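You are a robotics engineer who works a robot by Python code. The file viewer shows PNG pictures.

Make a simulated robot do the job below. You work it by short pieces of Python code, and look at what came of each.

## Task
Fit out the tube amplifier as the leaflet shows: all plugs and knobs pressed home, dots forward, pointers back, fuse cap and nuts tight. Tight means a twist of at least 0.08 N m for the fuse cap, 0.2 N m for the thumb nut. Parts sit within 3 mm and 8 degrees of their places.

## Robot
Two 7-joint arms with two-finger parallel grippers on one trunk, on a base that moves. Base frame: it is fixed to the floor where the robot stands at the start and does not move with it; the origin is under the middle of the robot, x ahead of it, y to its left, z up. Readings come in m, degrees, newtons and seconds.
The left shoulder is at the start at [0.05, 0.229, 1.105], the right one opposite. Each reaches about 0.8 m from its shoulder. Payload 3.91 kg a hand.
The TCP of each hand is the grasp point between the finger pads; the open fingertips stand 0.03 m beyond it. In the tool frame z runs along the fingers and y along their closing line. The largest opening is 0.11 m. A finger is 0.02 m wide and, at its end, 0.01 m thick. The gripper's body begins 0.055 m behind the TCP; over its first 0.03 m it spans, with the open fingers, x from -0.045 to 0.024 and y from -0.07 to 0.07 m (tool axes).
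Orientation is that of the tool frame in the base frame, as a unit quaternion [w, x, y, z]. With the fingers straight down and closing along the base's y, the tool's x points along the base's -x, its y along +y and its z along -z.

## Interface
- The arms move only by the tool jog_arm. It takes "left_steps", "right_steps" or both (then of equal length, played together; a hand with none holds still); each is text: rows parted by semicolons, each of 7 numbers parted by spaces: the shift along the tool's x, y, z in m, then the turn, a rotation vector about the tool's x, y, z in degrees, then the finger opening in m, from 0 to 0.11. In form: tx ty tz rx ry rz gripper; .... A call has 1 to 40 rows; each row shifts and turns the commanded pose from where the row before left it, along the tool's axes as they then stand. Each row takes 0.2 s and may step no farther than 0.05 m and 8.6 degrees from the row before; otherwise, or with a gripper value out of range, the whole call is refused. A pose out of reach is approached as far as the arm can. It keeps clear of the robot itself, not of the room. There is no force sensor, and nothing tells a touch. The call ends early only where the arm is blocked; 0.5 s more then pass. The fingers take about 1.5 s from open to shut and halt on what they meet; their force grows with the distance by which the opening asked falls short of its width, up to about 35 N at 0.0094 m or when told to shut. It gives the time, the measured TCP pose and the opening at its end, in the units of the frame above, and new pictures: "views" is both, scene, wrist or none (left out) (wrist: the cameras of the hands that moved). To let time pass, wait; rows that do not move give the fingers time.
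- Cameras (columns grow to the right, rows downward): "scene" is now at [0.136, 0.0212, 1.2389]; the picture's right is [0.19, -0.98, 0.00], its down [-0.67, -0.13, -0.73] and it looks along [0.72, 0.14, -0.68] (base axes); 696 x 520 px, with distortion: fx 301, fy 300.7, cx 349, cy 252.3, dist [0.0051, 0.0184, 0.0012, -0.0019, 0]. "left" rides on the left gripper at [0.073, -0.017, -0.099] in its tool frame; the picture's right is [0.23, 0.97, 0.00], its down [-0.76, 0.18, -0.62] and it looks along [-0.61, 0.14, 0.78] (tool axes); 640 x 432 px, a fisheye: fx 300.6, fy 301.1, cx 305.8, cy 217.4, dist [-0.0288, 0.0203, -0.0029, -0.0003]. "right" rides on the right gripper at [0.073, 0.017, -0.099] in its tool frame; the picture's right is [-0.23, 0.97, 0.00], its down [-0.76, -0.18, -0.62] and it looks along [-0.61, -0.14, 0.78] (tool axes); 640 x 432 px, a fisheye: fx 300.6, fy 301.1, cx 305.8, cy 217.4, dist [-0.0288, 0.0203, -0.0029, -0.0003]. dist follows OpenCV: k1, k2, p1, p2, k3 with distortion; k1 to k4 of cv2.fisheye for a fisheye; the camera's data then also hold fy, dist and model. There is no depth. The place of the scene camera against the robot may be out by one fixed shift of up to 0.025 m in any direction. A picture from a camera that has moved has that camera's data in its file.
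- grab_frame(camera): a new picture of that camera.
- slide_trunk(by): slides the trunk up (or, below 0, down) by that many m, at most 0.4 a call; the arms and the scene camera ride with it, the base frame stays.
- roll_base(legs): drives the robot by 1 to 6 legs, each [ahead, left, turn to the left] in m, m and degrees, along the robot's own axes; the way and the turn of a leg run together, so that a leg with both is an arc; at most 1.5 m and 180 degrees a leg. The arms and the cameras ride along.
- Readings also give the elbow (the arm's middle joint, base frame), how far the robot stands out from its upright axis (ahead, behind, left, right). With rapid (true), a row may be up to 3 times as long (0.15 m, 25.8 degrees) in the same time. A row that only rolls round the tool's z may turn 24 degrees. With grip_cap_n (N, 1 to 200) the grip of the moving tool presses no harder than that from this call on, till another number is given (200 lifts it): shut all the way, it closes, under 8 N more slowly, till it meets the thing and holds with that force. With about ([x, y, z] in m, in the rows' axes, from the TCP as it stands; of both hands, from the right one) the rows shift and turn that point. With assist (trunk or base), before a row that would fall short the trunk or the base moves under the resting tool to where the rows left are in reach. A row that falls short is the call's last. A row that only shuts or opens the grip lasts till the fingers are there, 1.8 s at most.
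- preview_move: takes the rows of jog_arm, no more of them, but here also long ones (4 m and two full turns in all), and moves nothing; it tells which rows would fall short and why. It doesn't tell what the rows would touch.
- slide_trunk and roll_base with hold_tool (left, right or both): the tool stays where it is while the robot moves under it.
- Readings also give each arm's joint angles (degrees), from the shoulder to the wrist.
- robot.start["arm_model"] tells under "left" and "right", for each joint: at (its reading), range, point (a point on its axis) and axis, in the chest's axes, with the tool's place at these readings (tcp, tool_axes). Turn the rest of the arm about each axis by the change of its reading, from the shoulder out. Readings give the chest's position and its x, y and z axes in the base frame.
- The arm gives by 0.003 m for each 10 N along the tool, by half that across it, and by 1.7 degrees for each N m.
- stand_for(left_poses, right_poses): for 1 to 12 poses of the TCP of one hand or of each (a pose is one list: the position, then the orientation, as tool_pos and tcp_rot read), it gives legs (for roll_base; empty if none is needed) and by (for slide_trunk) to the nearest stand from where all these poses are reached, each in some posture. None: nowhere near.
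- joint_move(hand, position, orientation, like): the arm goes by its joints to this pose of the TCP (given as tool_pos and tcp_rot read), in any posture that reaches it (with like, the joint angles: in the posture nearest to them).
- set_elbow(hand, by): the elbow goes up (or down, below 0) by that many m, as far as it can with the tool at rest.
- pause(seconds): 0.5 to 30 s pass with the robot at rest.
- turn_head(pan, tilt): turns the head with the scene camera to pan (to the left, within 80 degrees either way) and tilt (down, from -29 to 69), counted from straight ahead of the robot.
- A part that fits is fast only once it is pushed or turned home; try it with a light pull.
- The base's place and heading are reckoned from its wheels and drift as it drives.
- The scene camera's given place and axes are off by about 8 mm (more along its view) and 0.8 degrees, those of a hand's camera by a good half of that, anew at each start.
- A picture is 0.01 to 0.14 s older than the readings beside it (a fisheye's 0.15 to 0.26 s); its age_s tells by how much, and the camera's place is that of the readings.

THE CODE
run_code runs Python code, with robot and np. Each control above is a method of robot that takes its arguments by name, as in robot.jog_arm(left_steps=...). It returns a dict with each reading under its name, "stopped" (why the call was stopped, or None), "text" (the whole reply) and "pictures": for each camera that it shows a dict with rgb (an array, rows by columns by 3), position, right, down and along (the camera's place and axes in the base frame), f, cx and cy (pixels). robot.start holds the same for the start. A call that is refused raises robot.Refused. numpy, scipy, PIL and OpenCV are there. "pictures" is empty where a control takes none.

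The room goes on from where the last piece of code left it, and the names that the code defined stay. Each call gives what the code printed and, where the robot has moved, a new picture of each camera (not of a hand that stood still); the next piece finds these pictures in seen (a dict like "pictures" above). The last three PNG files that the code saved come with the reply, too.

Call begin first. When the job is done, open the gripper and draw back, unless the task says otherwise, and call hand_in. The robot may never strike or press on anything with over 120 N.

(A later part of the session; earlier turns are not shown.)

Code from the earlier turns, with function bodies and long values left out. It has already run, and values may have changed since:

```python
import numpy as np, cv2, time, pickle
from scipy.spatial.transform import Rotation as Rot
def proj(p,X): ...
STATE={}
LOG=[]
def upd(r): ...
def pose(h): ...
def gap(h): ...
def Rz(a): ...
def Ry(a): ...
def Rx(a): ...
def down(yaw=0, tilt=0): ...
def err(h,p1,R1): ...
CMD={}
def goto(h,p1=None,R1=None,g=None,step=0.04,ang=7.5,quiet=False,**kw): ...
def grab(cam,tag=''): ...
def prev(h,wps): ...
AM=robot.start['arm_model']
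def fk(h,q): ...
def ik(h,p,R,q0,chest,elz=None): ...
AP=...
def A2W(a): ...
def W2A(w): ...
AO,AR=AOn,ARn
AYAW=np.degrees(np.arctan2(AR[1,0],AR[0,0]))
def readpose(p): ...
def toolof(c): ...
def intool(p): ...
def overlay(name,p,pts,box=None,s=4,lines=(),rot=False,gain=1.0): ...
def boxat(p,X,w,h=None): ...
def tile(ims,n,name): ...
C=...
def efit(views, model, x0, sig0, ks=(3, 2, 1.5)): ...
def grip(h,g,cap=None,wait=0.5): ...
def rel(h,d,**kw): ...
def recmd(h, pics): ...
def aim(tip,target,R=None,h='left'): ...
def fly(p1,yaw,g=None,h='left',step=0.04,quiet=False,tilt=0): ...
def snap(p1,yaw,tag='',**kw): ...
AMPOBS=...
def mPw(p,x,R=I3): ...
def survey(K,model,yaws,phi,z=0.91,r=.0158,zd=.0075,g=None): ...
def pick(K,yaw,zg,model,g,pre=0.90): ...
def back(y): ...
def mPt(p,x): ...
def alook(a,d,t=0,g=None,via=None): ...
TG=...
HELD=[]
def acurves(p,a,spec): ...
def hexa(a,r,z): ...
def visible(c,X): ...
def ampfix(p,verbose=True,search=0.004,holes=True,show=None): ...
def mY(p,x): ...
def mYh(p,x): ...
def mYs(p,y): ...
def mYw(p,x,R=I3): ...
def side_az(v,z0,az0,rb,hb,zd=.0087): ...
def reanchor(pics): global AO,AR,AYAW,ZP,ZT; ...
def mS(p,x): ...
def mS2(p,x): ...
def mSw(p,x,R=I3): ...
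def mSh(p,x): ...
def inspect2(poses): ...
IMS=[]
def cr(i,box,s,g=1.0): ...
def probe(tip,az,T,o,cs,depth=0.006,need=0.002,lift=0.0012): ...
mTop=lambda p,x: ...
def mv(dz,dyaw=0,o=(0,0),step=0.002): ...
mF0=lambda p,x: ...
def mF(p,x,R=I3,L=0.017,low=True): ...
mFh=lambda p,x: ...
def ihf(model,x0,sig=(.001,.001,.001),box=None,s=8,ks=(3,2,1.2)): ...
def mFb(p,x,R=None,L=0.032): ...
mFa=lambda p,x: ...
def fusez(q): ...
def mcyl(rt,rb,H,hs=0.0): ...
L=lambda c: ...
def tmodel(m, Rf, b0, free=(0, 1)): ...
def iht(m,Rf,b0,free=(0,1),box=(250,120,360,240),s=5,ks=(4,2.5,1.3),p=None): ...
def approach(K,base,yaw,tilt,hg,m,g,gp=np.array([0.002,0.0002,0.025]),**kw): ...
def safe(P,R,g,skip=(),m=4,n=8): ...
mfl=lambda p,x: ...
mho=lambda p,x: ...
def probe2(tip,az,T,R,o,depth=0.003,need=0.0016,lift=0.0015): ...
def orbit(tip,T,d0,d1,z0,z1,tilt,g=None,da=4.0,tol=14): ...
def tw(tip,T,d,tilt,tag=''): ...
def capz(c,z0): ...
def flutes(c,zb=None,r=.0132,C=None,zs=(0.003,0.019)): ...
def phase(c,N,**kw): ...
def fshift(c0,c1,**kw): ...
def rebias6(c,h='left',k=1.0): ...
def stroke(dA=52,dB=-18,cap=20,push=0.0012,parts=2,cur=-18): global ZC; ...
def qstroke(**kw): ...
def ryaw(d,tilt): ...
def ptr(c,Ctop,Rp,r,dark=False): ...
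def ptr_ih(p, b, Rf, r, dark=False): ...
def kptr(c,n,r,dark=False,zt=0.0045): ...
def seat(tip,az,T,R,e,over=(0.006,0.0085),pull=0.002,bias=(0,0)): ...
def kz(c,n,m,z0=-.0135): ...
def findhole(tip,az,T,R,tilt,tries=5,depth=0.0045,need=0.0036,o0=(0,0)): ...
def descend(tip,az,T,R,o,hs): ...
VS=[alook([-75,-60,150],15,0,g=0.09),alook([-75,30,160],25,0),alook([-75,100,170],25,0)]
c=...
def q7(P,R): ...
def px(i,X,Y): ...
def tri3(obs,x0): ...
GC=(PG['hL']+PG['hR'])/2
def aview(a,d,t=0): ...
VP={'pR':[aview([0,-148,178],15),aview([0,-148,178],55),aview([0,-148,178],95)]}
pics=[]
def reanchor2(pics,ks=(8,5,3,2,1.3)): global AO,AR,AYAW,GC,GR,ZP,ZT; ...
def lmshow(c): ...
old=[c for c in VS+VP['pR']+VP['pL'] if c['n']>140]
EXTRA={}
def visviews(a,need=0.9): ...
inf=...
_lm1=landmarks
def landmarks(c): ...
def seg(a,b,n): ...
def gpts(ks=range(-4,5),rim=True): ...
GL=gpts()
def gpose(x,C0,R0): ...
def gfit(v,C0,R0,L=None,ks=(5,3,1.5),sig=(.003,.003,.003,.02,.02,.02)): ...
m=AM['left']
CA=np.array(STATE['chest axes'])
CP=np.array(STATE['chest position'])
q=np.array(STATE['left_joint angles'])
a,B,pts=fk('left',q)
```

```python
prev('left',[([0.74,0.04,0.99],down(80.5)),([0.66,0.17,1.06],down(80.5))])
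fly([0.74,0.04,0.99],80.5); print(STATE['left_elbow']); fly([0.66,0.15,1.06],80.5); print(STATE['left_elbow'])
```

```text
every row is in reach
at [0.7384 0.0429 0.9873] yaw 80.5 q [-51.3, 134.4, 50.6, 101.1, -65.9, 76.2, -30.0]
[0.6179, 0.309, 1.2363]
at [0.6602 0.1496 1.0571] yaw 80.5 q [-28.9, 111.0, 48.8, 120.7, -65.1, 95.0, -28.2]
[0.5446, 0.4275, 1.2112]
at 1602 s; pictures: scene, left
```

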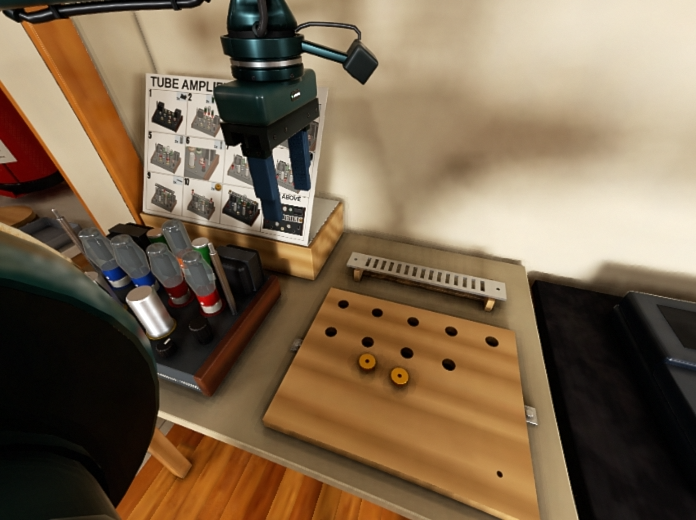

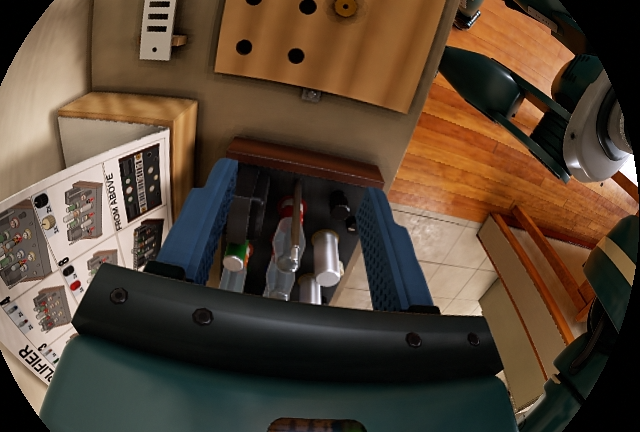

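```python
CA=np.array(STATE['chest axes']).T; CP=np.array(STATE['chest position']); q0=np.array(STATE['left_joint angles'])
P,R=pose('left')
for elz in (0.02,0.06,0.1):
    q1,res=ik('left',CA.T@(P-CP),CA.T@R,np.array([109,72,-82,121,-70,107,-20.]),np.zeros(3),elz=elz); print(q1,res)
    for s in np.linspace(0,1,7):
        a,B,pts=fk('left',q0+(q1-q0)*s); print('   ',(CA@a+CP).round(3),'tilt %.0f'%np.degrees(np.arccos(-B[2,2])),'elbow',(CA@pts[3]+CP).round(3))
```

```text
[ 97.  72. -69. 121. -74. 112. -22.] 0.0
    [0.66  0.15  1.058] tilt 0 elbow [0.547 0.428 1.211]
    [0.665 0.197 1.061] tilt 2 elbow [0.515 0.459 1.192]
    [0.663 0.221 1.052] tilt 5 elbow [0.5   0.476 1.158]
    [0.661 0.218 1.041] tilt 9 elbow [0.506 0.477 1.123]
    [0.66  0.198 1.035] tilt 10 elbow [0.529 0.463 1.101]
    [0.66  0.17  1.041] tilt 7 elbow [0.559 0.44  1.102]
    [0.66  0.148 1.058] tilt 1 elbow [0.585 0.415 1.129]
[ 125.   73. -101.  121.  -70.  104.  -24.] 0.0
    [0.66  0.15  1.058] tilt 0 elbow [0.547 0.428 1.211]
    [0.665 0.2   1.059] tilt 3 elbow [0.509 0.461 1.193]
    [0.662 0.22  1.047] tilt 8 elbow [0.494 0.479 1.157]
    [0.66  0.209 1.034] tilt 13 elbow [0.503 0.478 1.123]
    [0.658 0.181 1.03 ] tilt 14 elbow [0.529 0.463 1.109]
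    [0.657 0.156 1.038] tilt 9 elbow [0.557 0.442 1.125]
    [0.66  0.15  1.057] tilt 1 elbow [0.568 0.425 1.167]
[ 149.   70. -128.  121.  -66.   96.  -28.] 0.0
    [0.66  0.15  1.058] tilt 0 elbow [0.547 0.428 1.211]
    [0.665 0.201 1.057] tilt 5 elbow [0.505 0.465 1.19 ]
    [0.661 0.212 1.041] tilt 12 elbow [0.492 0.481 1.149]
    [0.658 0.189 1.028] tilt 18 elbow [0.508 0.475 1.116]
    [0.654 0.153 1.028] tilt 18 elbow [0.539 0.456 1.115]
    [0.653 0.135 1.039] tilt 11 elbow [0.56  0.436 1.149]
    [0.66 0.15 1.06] tilt 1 elbow [0.548 0.429 1.205]
at 1602 s; pictures: none, as the robot has not moved
```

```python
P,R=CMD['left']; qq=q7(P+[0,0,0.01],R)
r=upd(robot.joint_move(hand='left',position=qq[:3],orientation=qq[3:],like=[110,72,-83,121,-72,108,-23])); print(r['stopped'],STATE['left_joint angles'],STATE['left_elbow'],pose('left')[0])
CMD['left']=(P+[0,0,0.01],R); print(err('left',*CMD['left']))
assert STATE['left_joint angles'][0]>60
fly([0.76,0.02,0.97],80.5)
GY=AYAW; c=snap(GC+[0,0,0.08],GY+90); recmd('left',[c])
C,Rg,inf,Ls=gfit(c,GC,Rz(GY),L=gpts(range(-4,6)),ks=(7,4,2,1.5)); print(((C-GC)*1000).round(2),np.degrees(Rot.from_matrix(Rg).as_rotvec()).round(2),inf['med'],inf['sd'])
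overlay('a.png',c,[],(180,0,430,320),3,lines=Ls,rot=True)
```

```text
None [97.9, 72.6, -70.5, 120.8, -73.2, 111.5, -21.4] [0.5818, 0.4187, 1.1454] [0.6606 0.1503 1.0695]
(array([ 0.6,  0.3, -0.5]), array([-0.1616,  0.0134,  0.3295]))
at [0.7591 0.0202 0.9676] yaw 80.5 q [85.0, 47.0, -76.8, 94.4, -92.5, 99.8, -26.3]
at [ 0.8378 -0.053   0.8557] yaw 80.6 q [78.8, 27.1, -81.9, 59.9, -99.9, 87.6, -40.9]
cmd shift [-1.  -4.4  0. ] [-0.34  0.09  0.17]
[ 2.11  0.47 -0.38] [-0.11 -1.07 -9.49] 0.25 [0.0001 0.0001 0.0002 0.0034 0.0102 0.001 ]
at 1611 s; pictures: scene, left, a.png
```

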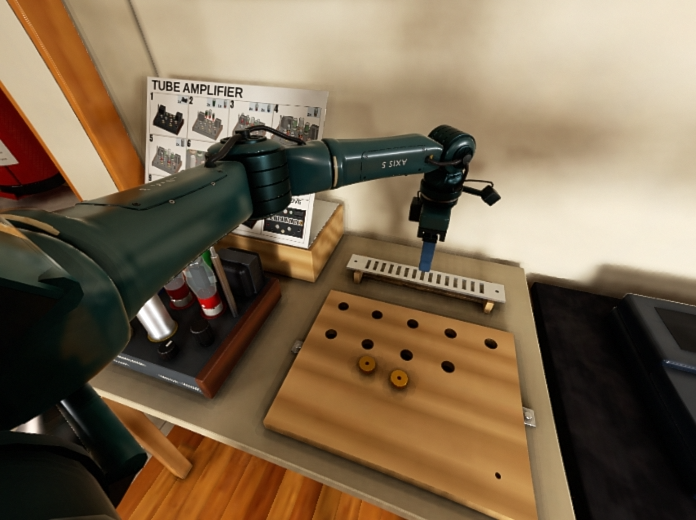

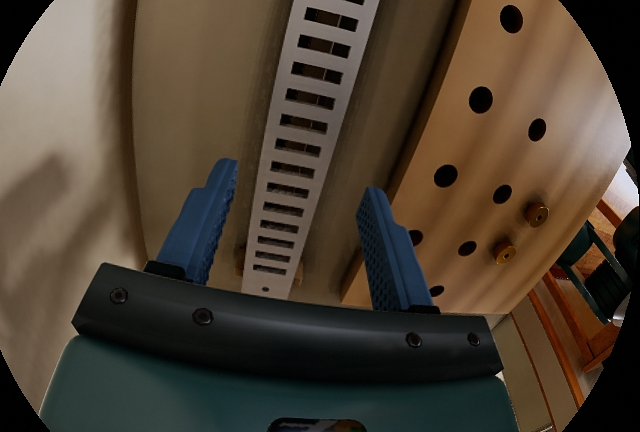

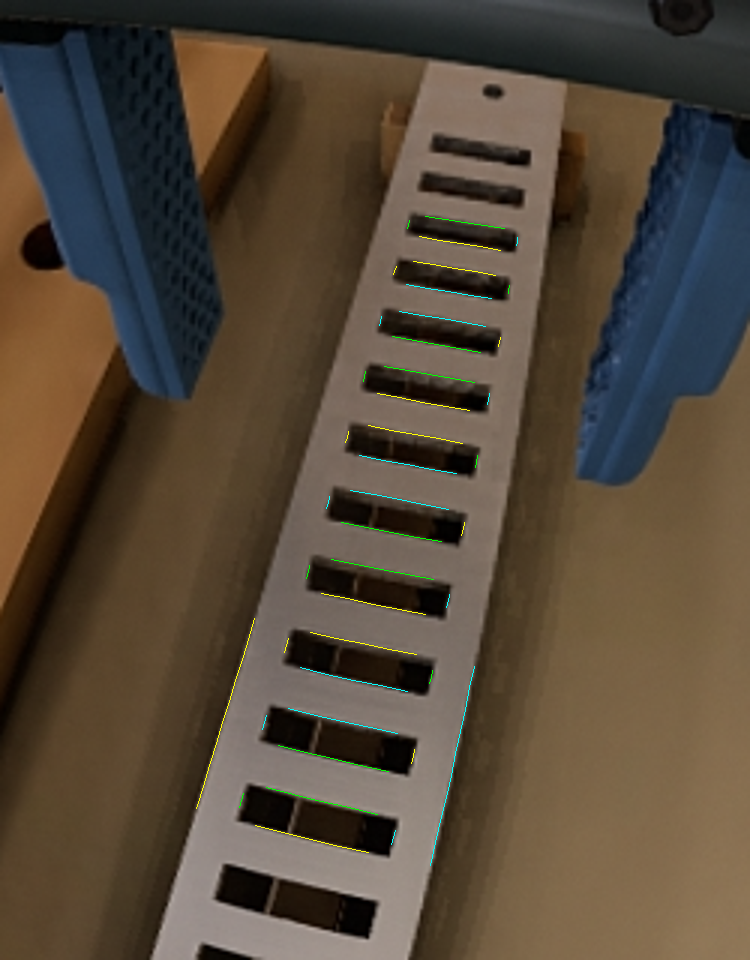

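```python
raw=LOG[-1]; CMD['left']=(raw['cp'],raw['cR']); recmd('left',[raw])
GC=C.copy(); GY=-9.49; R=down(GY+90)
goto('left',GC+[0,0,0.0225],R,g=0.06,quiet=True,step=0.012)
Cg0=np.array([0,0.0002,0.0225]); Rg0=down(90).T   # guard axes in the tool frame
def gih(C0=None,R0=None,p=None,ks=(5,3,1.5),show=True):
    if p is None: upd(robot.pause(seconds=0.5)); p=grab('left')
    v=intool(p); C,Rg,inf,Ls=gfit(v,Cg0 if C0 is None else C0,Rg0 if R0 is None else R0,ks=ks)
    if show: IMS.append(overlay(None,v,[],(210,0,400,310),2.5,lines=Ls,rot=True,gain=1.3))
    print('guard in hand',(C*1000).round(2),'rot(tool xyz)',np.degrees(Rot.from_matrix(Rg@Rg0.T).as_rotvec()).round(2),inf['med'],inf['n'],'gap',gap('left')); return p,C,Rg
IMS.clear(); p,Cg,Rg=gih()
d=Cg-Cg0
if np.linalg.norm(d)>0.0009:
    rel('left',R@d,quiet=True,step=0.003); p,Cg,Rg=gih()
grip('left',0.0,cap=35,wait=1.4); p,Cg,Rg=gih(Cg,Rg)
rel('left',[0,0,0.015],step=0.003,quiet=True); p,Cg,Rg=gih(Cg,Rg)
upd(robot.pause(seconds=2)); p,Cg,Rg=gih(Cg,Rg)
tile(IMS[-4:],4,'a.png')
```

```text
cmd shift [ 0.3  0.  -0.9] [-0.14  0.05  0.23]
guard in hand [ 1.61 -0.22 23.72] rot(tool xyz) [ 0.51 -0.16 -0.32] 0.25 164 gap 0.0601
guard in hand [-0.32  0.42 22.76] rot(tool xyz) [ 0.89 -0.09 -0.35] 0.25 163 gap 0.0601
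gap 0.0453
guard in hand [-0.65 -0.09 22.85] rot(tool xyz) [ 0.58  0.34 -0.29] 0.24 163 gap 0.0453
guard in hand [-0.62 -0.07 22.87] rot(tool xyz) [ 0.4   0.31 -0.32] 0.15 164 gap 0.0453
guard in hand [-0.63 -0.07 22.88] rot(tool xyz) [ 0.47  0.31 -0.3 ] 0.14 164 gap 0.0453
at 1621 s; pictures: scene, left, a.png
```

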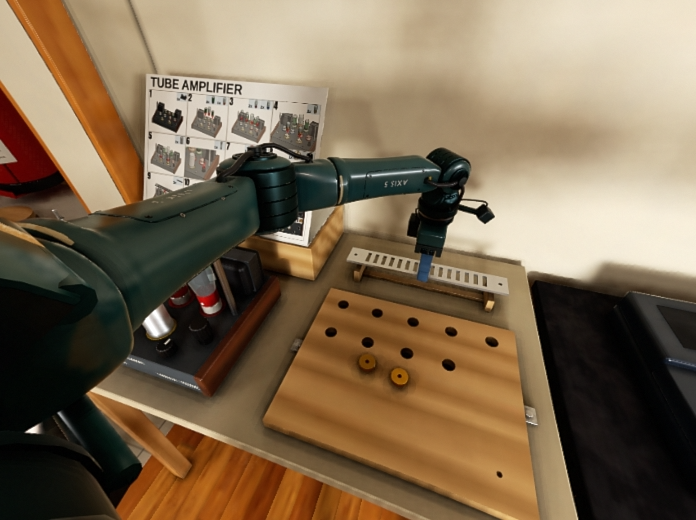

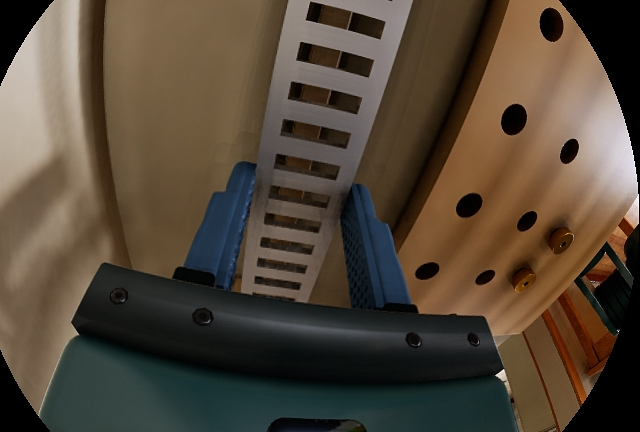

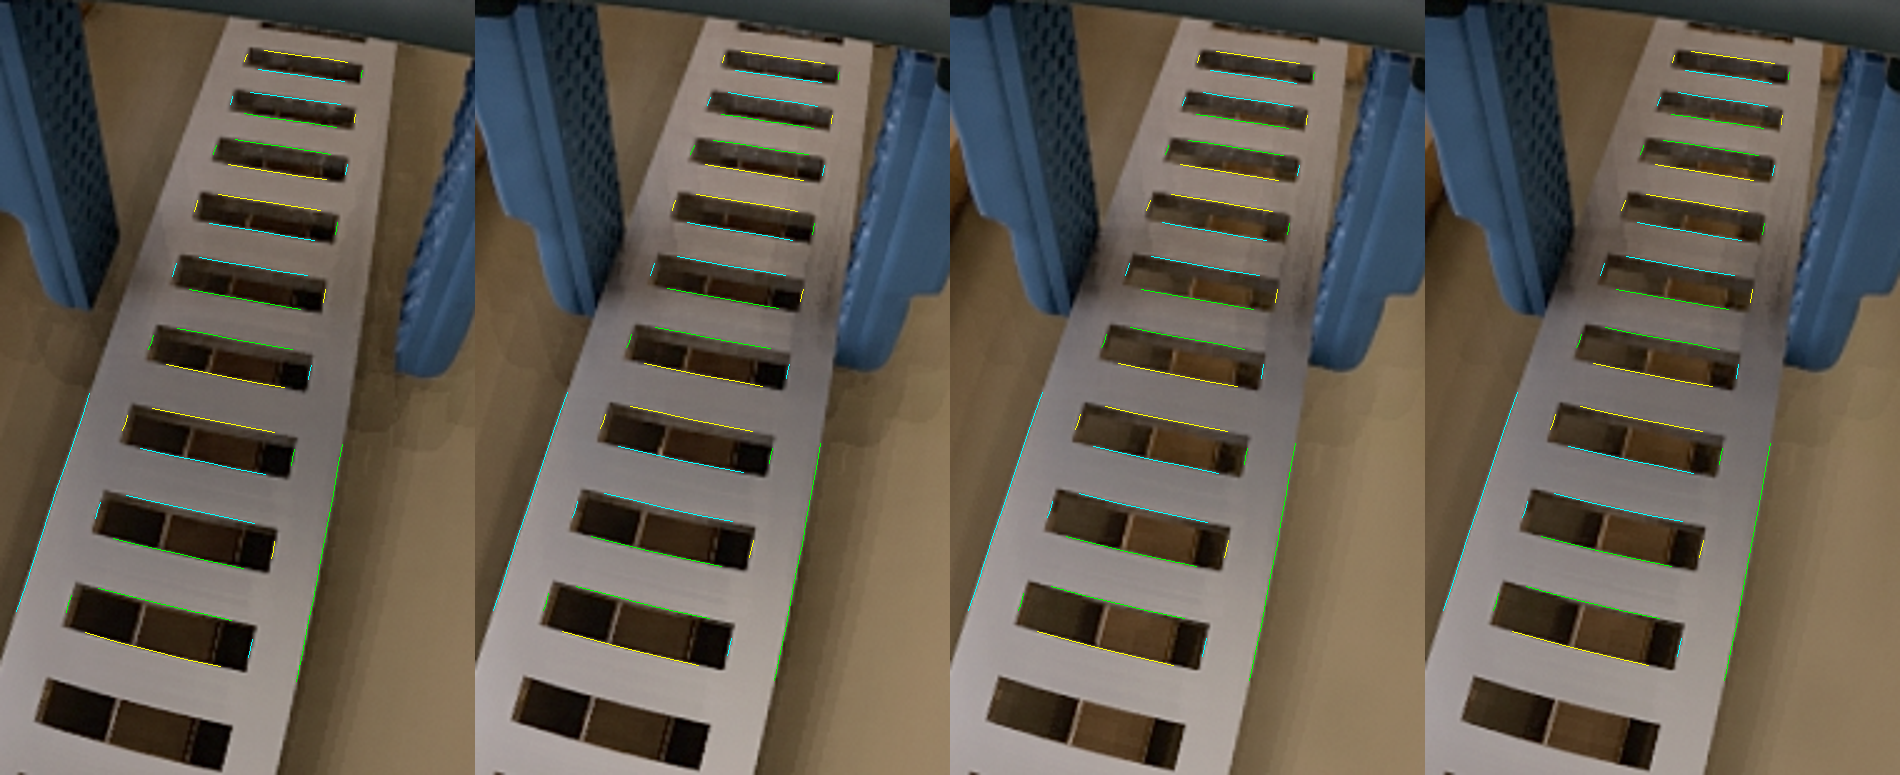

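```python
HELD[:]=[([-.163,-.0235,.0225],[.163,.0235,.0275])]
prev('left',[([0.83,-0.054,0.86],R),([0.66,-0.03,0.90],R),([0.65,0.0,1.02],R),(A2W([0,0,0.205]),R),(A2W([0,0,0.14]),R)])
goto('left',[0.83,-0.054,0.86],quiet=True,step=0.012); goto('left',[0.66,-0.03,0.90],quiet=True,step=0.02); goto('left',[0.64,0.03,1.02],quiet=True,step=0.02)
goto('left',[0.655,0.2,1.02],quiet=True,step=0.02); print(STATE['left_joint angles'])
goto('left',A2W([0,0,0.205]),quiet=True,step=0.015); print(STATE['left_joint angles'])
ZS=0.135
def gtarget(h,o=(0,0),dyaw=0,pitch=0):
    # tool pose that puts the guard's underside h above the stud tips; pitch>0 lifts the left end
    Rw=AR@Rz(dyaw)@Rx(pitch); R=Rw@Rg.T; return A2W([o[0]/1000,o[1]/1000,ZS+0.004+h])-R@Cg,R
def gcheck(show=False):
    global Cg,Rg
    upd(robot.pause(seconds=0.5)); p=grab('left'); c=ampfix(p,verbose=False,ks=(4,2.5,1.2)); P,R=toolof(c)
    v=intool(p); C1,R1,inf,Ls=gfit(v,Cg,Rg,ks=(4,2,1.5))
    H=[W2A(P+R@(C1+R1@np.array([0,s*0.148,-0.004])))-[0,s*0.148,ZS] for s in(1,-1)]
    Pr,Rr=readpose(p); Hr=[W2A(Pr+Rr@(C1+R1@np.array([0,s*0.148,-0.004])))-[0,s*0.148,ZS] for s in(1,-1)]
    print('L',(H[0]*1000).round(2),'R',(H[1]*1000).round(2),'| read L',(Hr[0]*1000).round(1),'R',(Hr[1]*1000).round(1),'| hand',(C1*1000).round(2),np.degrees(Rot.from_matrix(R1@Rg0.T).as_rotvec()).round(2),'push %.1f'%((P[2]-CMD['left'][0][2])*1000),c['n'],round(c['rms'],2))
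    if show: IMS.append(overlay(None,c,[],(100,0,520,310),2,lines=landmarks(c),rot=True,gain=1.3))
    return c,H,C1,R1
IMS.clear(); c,H,C1,R1=gcheck(True); rebias6(c)
goto('left',*gtarget(0.02),quiet=True,step=0.008); c,H,C1,R1=gcheck(True)
tile(IMS,2,'a.png')
```

```text
every row is in reach
[90.7, 84.7, -69.3, 125.7, -77.2, 107.4, -30.9]
[80.4, 110.0, -64.9, 103.3, -83.1, 104.9, -78.8]
L [ 2.4   1.34 51.8 ] R [ 0.64  1.92 33.42] | read L [ 2.2  1.  51.7] R [ 0.6  1.6 33.6] | hand [-0.67 -0.09 25.54] [ 0.04 -3.23  0.02] push 2.1 201 0.14
L [ 0.59 -0.31 24.54] R [-1.78  0.19  7.44] | read L [ 0.6  0.  25.4] R [-1.5  0.5  8.7] | hand [-0.61 -0.05 25.41] [-0.47 -3.15  0.12] push -1.5 198 0.15
at 1634 s; pictures: scene, left, a.png
```

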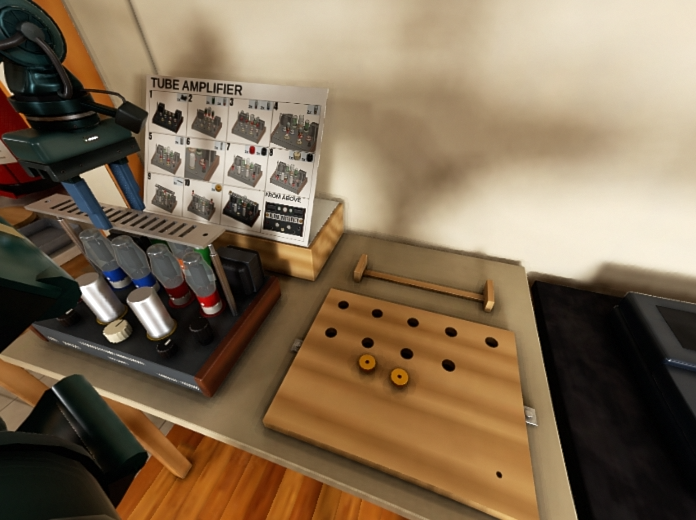

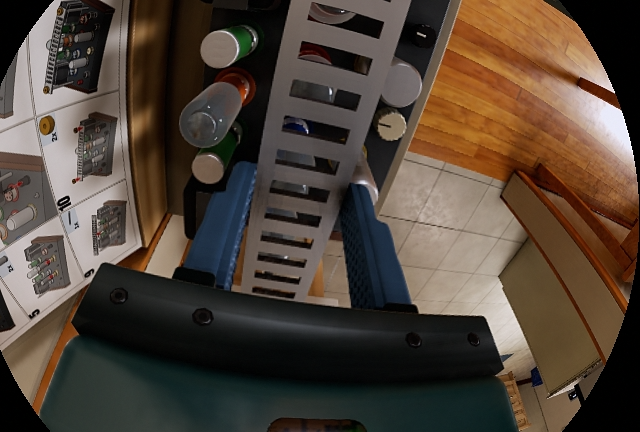

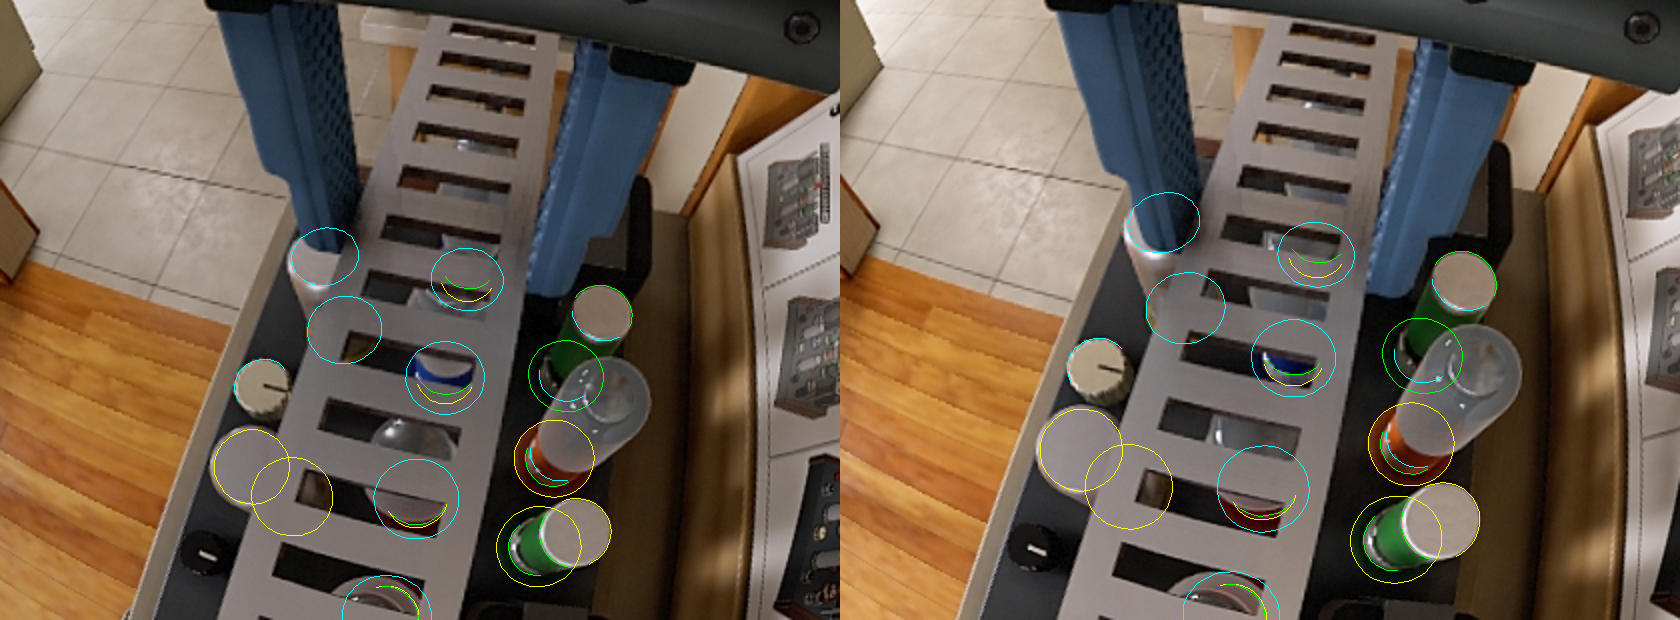

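```python
def gpts2():
    L=gpts(rim=False)
    for s in(1,-1):
        L.append(seg([s*.023,-.072,0],[s*.023,-.016,0],18)); L.append(seg([s*.023,.016,0],[s*.023,.08,0],14))
    return L
GL=gpts2(); IMS.clear()
iP=[i for i in range(len(LOG)) if LOG[i]['cam']=='left'][-4:]
for i in iP:
    ref=(Cg,Rg) if i<iP[2] else (C1,R1)
    v=intool(LOG[i]); C_,R_,inf,Ls=gfit(v,*ref,ks=(3,2,1.3)); print(i,(C_*1000).round(2),np.degrees(Rot.from_matrix(R_@Rg0.T).as_rotvec()).round(2),inf['med'],inf['n'])
    IMS.append(overlay(None,v,[],(230,0,420,310),3,lines=Ls,rot=True,gain=1.3))
tile([IMS[1],IMS[2],IMS[3]],3,'a.png')
```

```text
696 [-0.6  -0.06 22.84] [ 0.26  0.3  -0.32] 0.16 208
697 [-0.62 -0.06 22.87] [ 0.26  0.29 -0.31] 0.17 208
698 [-0.75 -0.07 25.8 ] [ 0.04 -3.53 -0.15] 0.23 133
699 [-0.78 -0.07 26.02] [ 0.09 -3.81 -0.15] 0.27 138
at 1634 s; pictures: a.png
```

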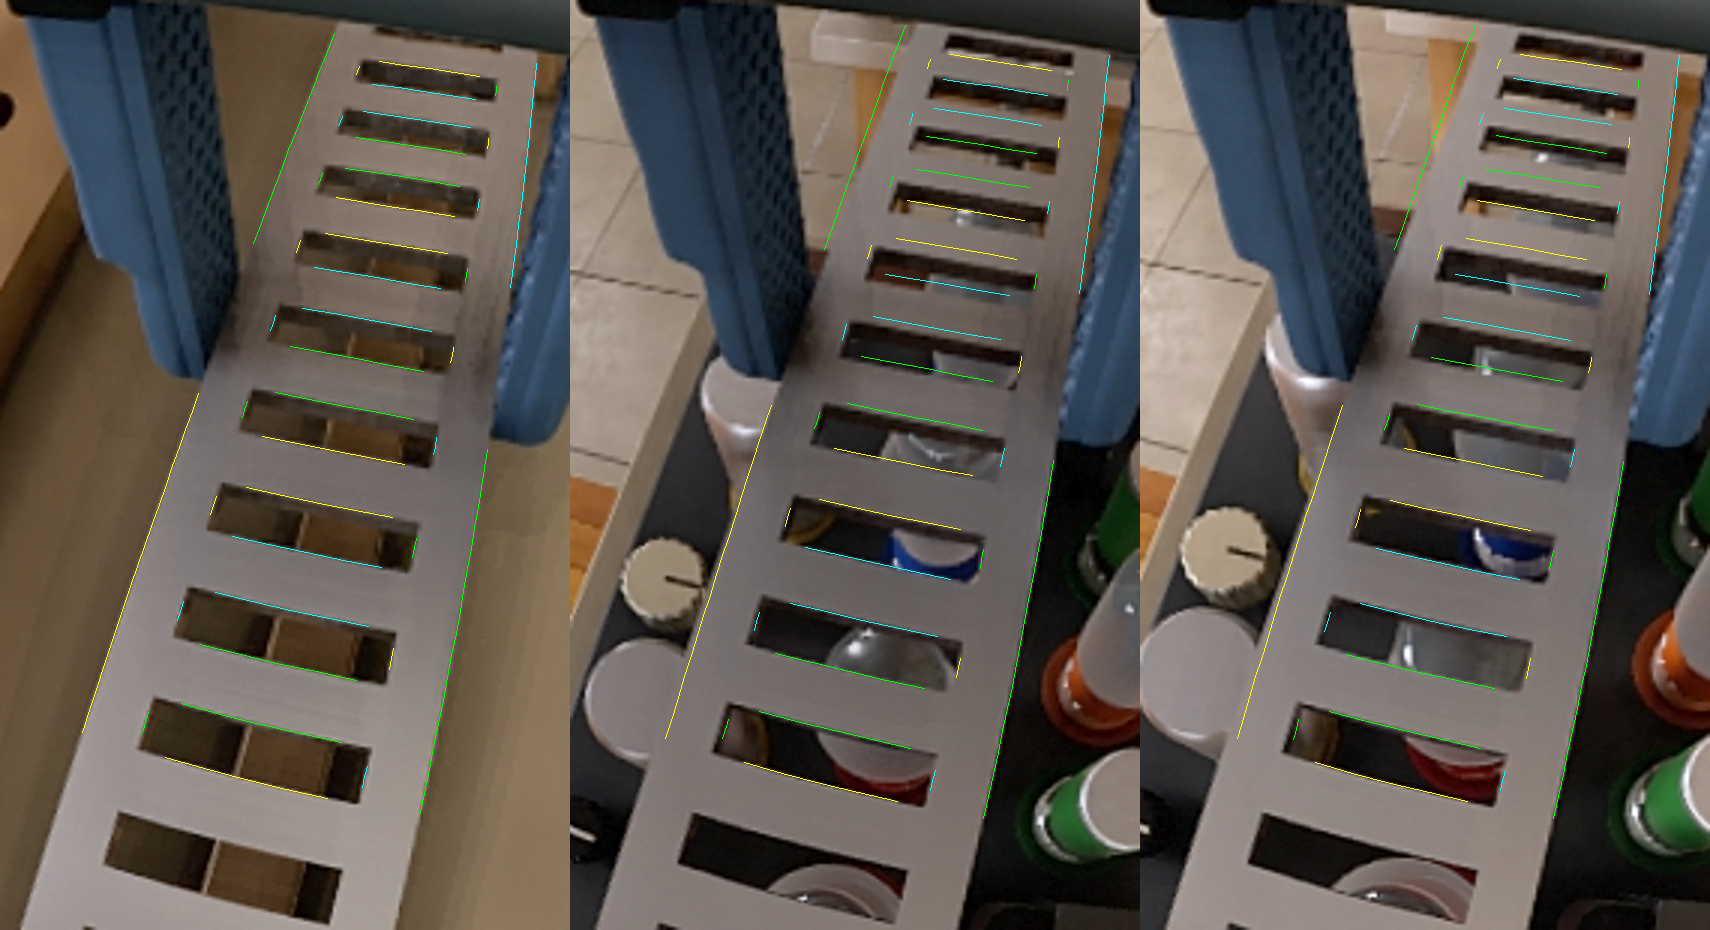

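```python
def gmulti(p,C0,R0,dzs=(0,2,4,6),ps=(-3,0,3)):
    v=intool(p); v['sq']=np.sqrt(v['rgb'].astype(np.float32)/255)*255; res=[]
    for dz in dzs:
        for pt in ps:
            C_,R_,inf,Ls=gfit(v,C0+[0,0,dz/1000],Ry(pt)@R0,ks=(4,2,1.3)); res.append((inf['n']/(0.1+inf['med']),C_,R_,inf,Ls))
    res.sort(key=lambda r:-r[0]); return v,res
try: Ry
except NameError: Ry=lambda a:Rot.from_euler('y',a,degrees=True).as_matrix()
IMS.clear()
for i in iP[2:]:
    v,res=gmulti(LOG[i],Cg,Rg)
    for s,C_,R_,inf,Ls in res[:3]: print(i,(C_*1000).round(2),np.degrees(Rot.from_matrix(R_@Rg0.T).as_rotvec()).round(2),inf['med'],inf['n'])
    IMS.append(overlay(None,v,[],(230,0,420,310),3,lines=res[0][4],rot=True,gain=1.3))
tile(IMS,3,'a.png')
```

```text
698 [-0.52 -0.1  27.71] [-0.19  0.55 -0.01] 0.2 198
698 [-0.52 -0.11 27.69] [-0.16  0.56 -0.  ] 0.2 198
698 [-0.52 -0.11 27.71] [-0.13  0.55 -0.  ] 0.2 198
699 [-0.51 -0.09 27.66] [-0.1   0.55  0.01] 0.19 201
699 [-0.51 -0.09 27.65] [-0.13  0.54  0.01] 0.2 201
699 [-0.51 -0.09 27.65] [-0.11  0.55  0.01] 0.2 201
at 1634 s; pictures: a.png
```

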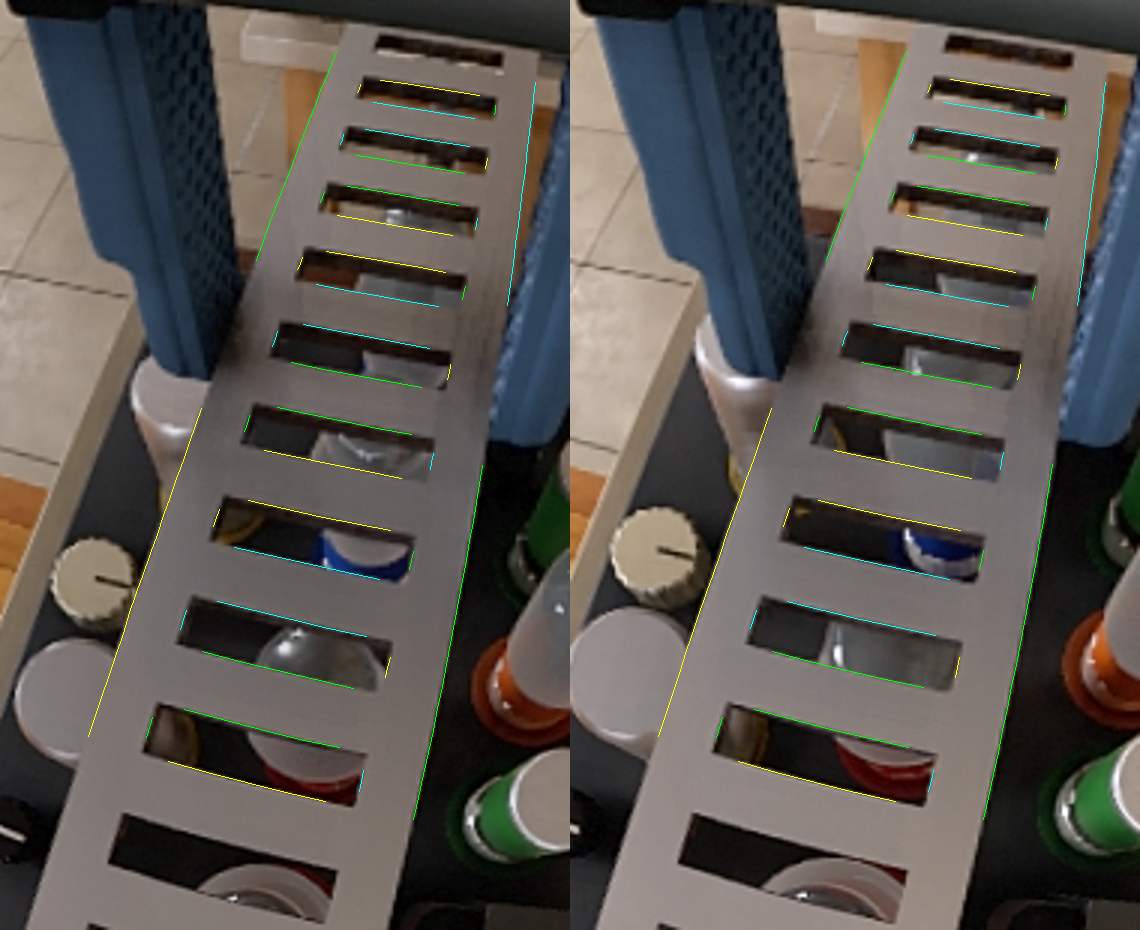

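```python
Cg,Rg=res[0][1],res[0][2]; HELD[:]=[([-.163,-.0235,.026],[.163,.0235,.033])]; IMS.clear()
goto('left',*gtarget(0.008),quiet=True,step=0.002); c,H,C1,R1=gcheck()
def gtrim(H,k=0.8):
    # shift the book-keeping so that the aim lands on the measured place
    pass
rebias6(c,k=0.8)
goto('left',*gtarget(0.003),quiet=True,step=0.001); c,H,C1,R1=gcheck()
```

```text
L [-0.41 -0.57  7.01] R [ 0.45 -0.57  8.34] | read L [-0.5 -0.2  7.8] R [ 0.3 -0.2  9.7] | hand [-0.49 -0.11 27.63] [-0.36  0.57  0.  ] push -0.3 205 0.18
L [ 0.38 -0.66  2.63] R [-1.42 -0.66  3.1 ] | read L [ 0.  -0.6  2. ] R [-1.3 -0.6  3.3] | hand [-0.47 -0.1  27.61] [-0.29  0.57  0.  ] push -0.2 214 0.17
at 1638 s; pictures: scene, left
```

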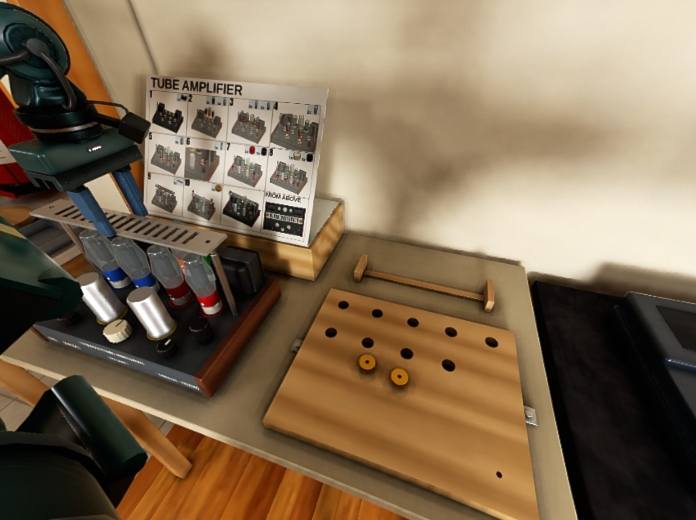

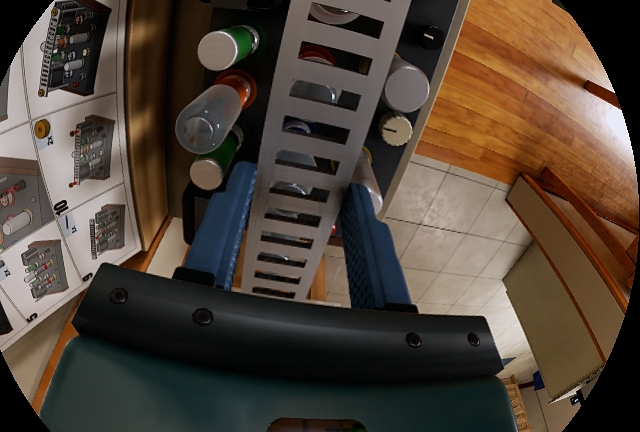

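```python
off=np.zeros(3)  # u, v in mm, yaw in deg
def gerr(H): return np.array([(H[0][0]+H[1][0])*500,(H[0][1]+H[1][1])*500+0.1,np.degrees(-(H[0][0]-H[1][0])/0.296)])
for i in range(6):
    e=gerr(H)
    if max(np.linalg.norm(h[:2]) for h in H)<0.00075: break
    off-=0.55*e
    goto('left',*gtarget(0.002,off[:2],off[2]),quiet=True,step=0.001); c,H,C1,R1=gcheck()
print(off,gerr(H))
```

```text
L [-0.38 -0.33  1.76] R [ 0.43 -0.33  2.55] | read L [-0.3 -0.3  1.8] R [ 0.8 -0.3  3.5] | hand [-0.49 -0.1  27.59] [-0.41  0.62  0.01] push 0.1 215 0.16
[0.2864 0.3077 0.1909] [ 0.0223 -0.2315  0.1573]
at 1639 s; pictures: scene
```

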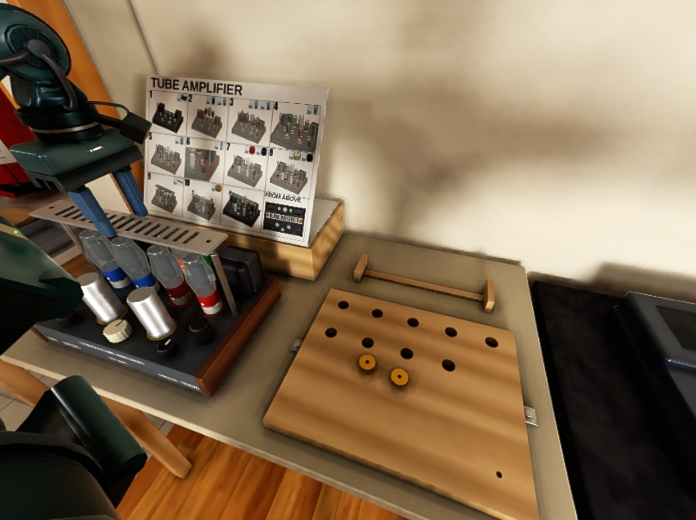

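```python
Rref=R1.copy()
def gtilt(R1): return np.degrees(Rot.from_matrix(R1@Rref.T).as_rotvec())[1]
for h in (0.0005,-0.001,-0.0025,-0.004,-0.006):
    goto('left',*gtarget(h,off[:2],off[2]),quiet=True,step=0.0008); c,H,C1,R1=gcheck()
    if abs(gtilt(R1))>0.45 or abs(C1[2]-Cg[2])>0.0007 or toolof(c)[0][2]-CMD['left'][0][2]>0.0018: print('caught',gtilt(R1)); break
```

```text
L [-0.13 -0.07  0.68] R [ 0.66 -0.06 -0.75] | read L [-0.  -0.6  0.8] R [ 1.1 -0.6  0.5] | hand [-0.5  -0.12 27.63] [-0.59  0.2   0.03] push -0.6 217 0.16
L [-0.01  0.16 -0.55] R [ 0.75  0.16 -1.84] | read L [-0.4  0.4 -0.1] R [ 0.7  0.4 -0.7] | hand [-0.5  -0.1  27.64] [-0.42  0.18  0.03] push -0.2 219 0.17
L [ 0.04 -0.01 -1.49] R [ 0.19  0.   -3.88] | read L [-0.8  0.  -1.4] R [-0.5  0.  -3.1] | hand [-0.5  -0.1  27.64] [-0.27  0.01  0.11] push -0.2 220 0.2
caught -0.6024173093851062
at 1643 s; pictures: scene, left
```

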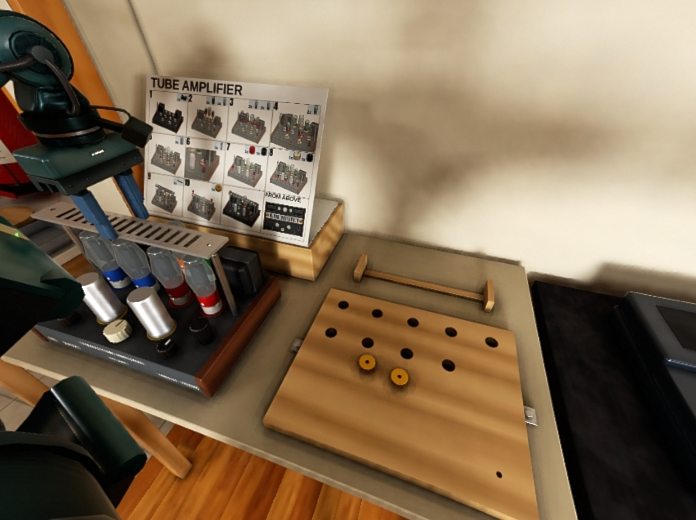

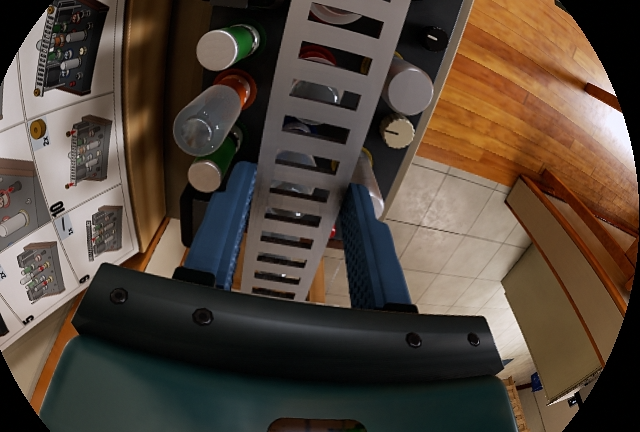

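```python
Cg,Rg_cmd=Cg,Rg.copy(); last=[H[0][2],H[1][2]]; lh=-0.0025
for h in (-0.004,-0.006,-0.009,-0.012,-0.015,-0.0165):
    goto('left',*gtarget(h,off[:2],off[2]),quiet=True,step=0.001); c,H,C1,R1=gcheck()
    if abs(gtilt(R1))>1.5 or abs(C1[2]-Cg[2])>0.001 or toolof(c)[0][2]-CMD['left'][0][2]>0.0018: print('caught',gtilt(R1)); break
```

```text
L [-0.01  0.19 -2.91] R [ 0.48  0.2  -4.92] | read L [-0.2  0.6 -2.6] R [ 0.3  0.6 -3.8] | hand [-0.51 -0.1  27.66] [-0.28  0.01  0.1 ] push 0.1 219 0.21
L [-0.   -0.08 -4.48] R [ 0.07 -0.06 -8.09] | read L [-0.2 -0.2 -4.7] R [-0.2 -0.2 -7.2] | hand [-0.5  -0.11 27.72] [-0.3  -0.22  0.13] push -0.2 226 0.18
L [ 0.04  0.03 -8.27] R [  0.42   0.05 -12.23] | read L [-0.5  0.2 -7.6] R [ -0.    0.2 -10.6] | hand [-0.46 -0.1  27.7 ] [-0.34 -0.27  0.12] push -1.2 225 0.19
L [  0.45   0.13 -10.3 ] R [  0.7    0.16 -14.14] | read L [-0.1  0.6 -9.6] R [ -0.    0.6 -12.6] | hand [-0.46 -0.1  27.68] [-0.24 -0.25  0.12] push -0.2 224 0.19
L [  0.67   0.21 -15.22] R [  1.07   0.21 -15.01] | read L [  1.2   1.6 -15.9] R [  1.5   1.6 -14.7] | hand [-0.46 -0.11 27.74] [-0.66  0.53  0.08] push -0.0 218 0.2
L [  0.04  -0.07 -14.84] R [  0.48  -0.07 -15.15] | read L [ -0.6  -0.2 -14. ] R [  0.1  -0.2 -13.5] | hand [-0.49 -0.1  27.2 ] [-0.31  0.51  0.09] push 1.0 226 0.18
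at 1650 s; pictures: scene, left
```

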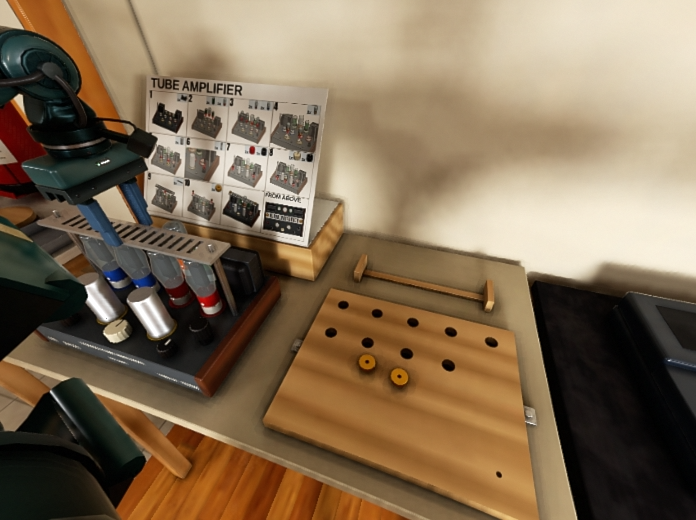

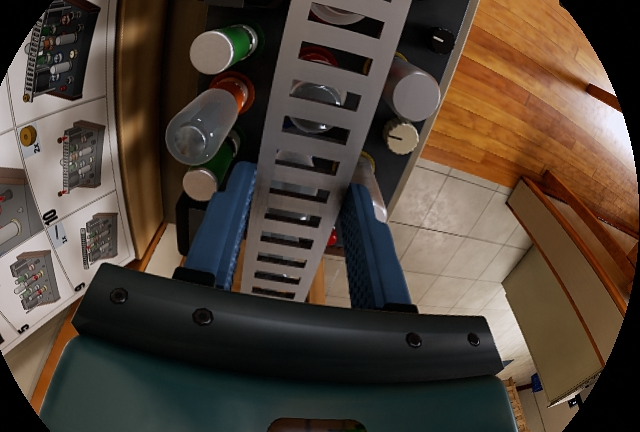

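```python
grip('left',0.06,wait=1.0); rel('left',[0,0,0.015],quiet=True,step=0.004); c,H,C1,R1=None,None,None,None
HELD.clear(); grip('left',0.0,cap=15,wait=1.6)
R=down(AYAW+90); ft=np.array([0,0,0.03]); Tt=np.array([0,0.0085,0.124])
for hh in (0.003,-0.002,-0.005):
    goto('left',aim(ft,Tt+[0,0,hh],R),R,quiet=True,step=0.0015,tol=14); upd(robot.pause(seconds=0.5)); print(hh,(W2A(pose('left')[0])[2]-0.03)*1000)
rel('left',[0,0,0.06],quiet=True,step=0.01); grip('left',0.08,wait=1.0)
_vis0=visible
def visible(c,X):
    ok=_vis0(c,X); A=W2A(X); Cc=W2A(c['position']); 
    for z in (0.120,0.124):
        t=(z-A[:,2])/(Cc[2]-A[:,2]); Q=A+(Cc-A)*t[:,None]; ok&=~((t>0)&(t<1)&(np.abs(Q[:,0])<0.025)&(np.abs(Q[:,1])<0.164))
    return ok
VN=[aview([-5,148,185],100),aview([-10,148,185],40)]; aview([-10,0,200],60); VN+=[aview([-10,-148,185],20),aview([-5,-148,185],85)]
tile([overlay(None,c,[],boxat(c,A2W([0,s*.148,.126]),110,100),4.5,rot=True,gain=1.2,lines=acurves(c,[0,s*.148,0],[('c',.002,.136,-180,180),('c',.0035,.124,-90,90)])) for c,s in zip(VN,(1,1,-1,-1))],4,'a.png')
```

```text
gap 0.0604
gap 0.0
0.003 127.295351709622
-0.002 122.89535170962193
-0.005 122.89535170962193
gap 0.0798
used [] 56 med 0.23 dx [ 1.7  0.6 -0.3] [-0.07  0.08 -0.12]
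used [] 102 med 0.08 dx [0.5 0.7 0.1] [ 0.01 -0.07 -0.05]
used [] 258 med 0.17 dx [-0.1 -1.1 -0.3] [ 0.16 -0.    0.03]
used [] 272 med 0.16 dx [-0.1 -1.3 -2.4] [ 0.23 -0.08 -0.02]
used [] 191 med 0.22 dx [ 0.2 -0.  -2.5] [ 0.22 -0.06  0.06]
at 1678 s; pictures: scene, left, a.png
```

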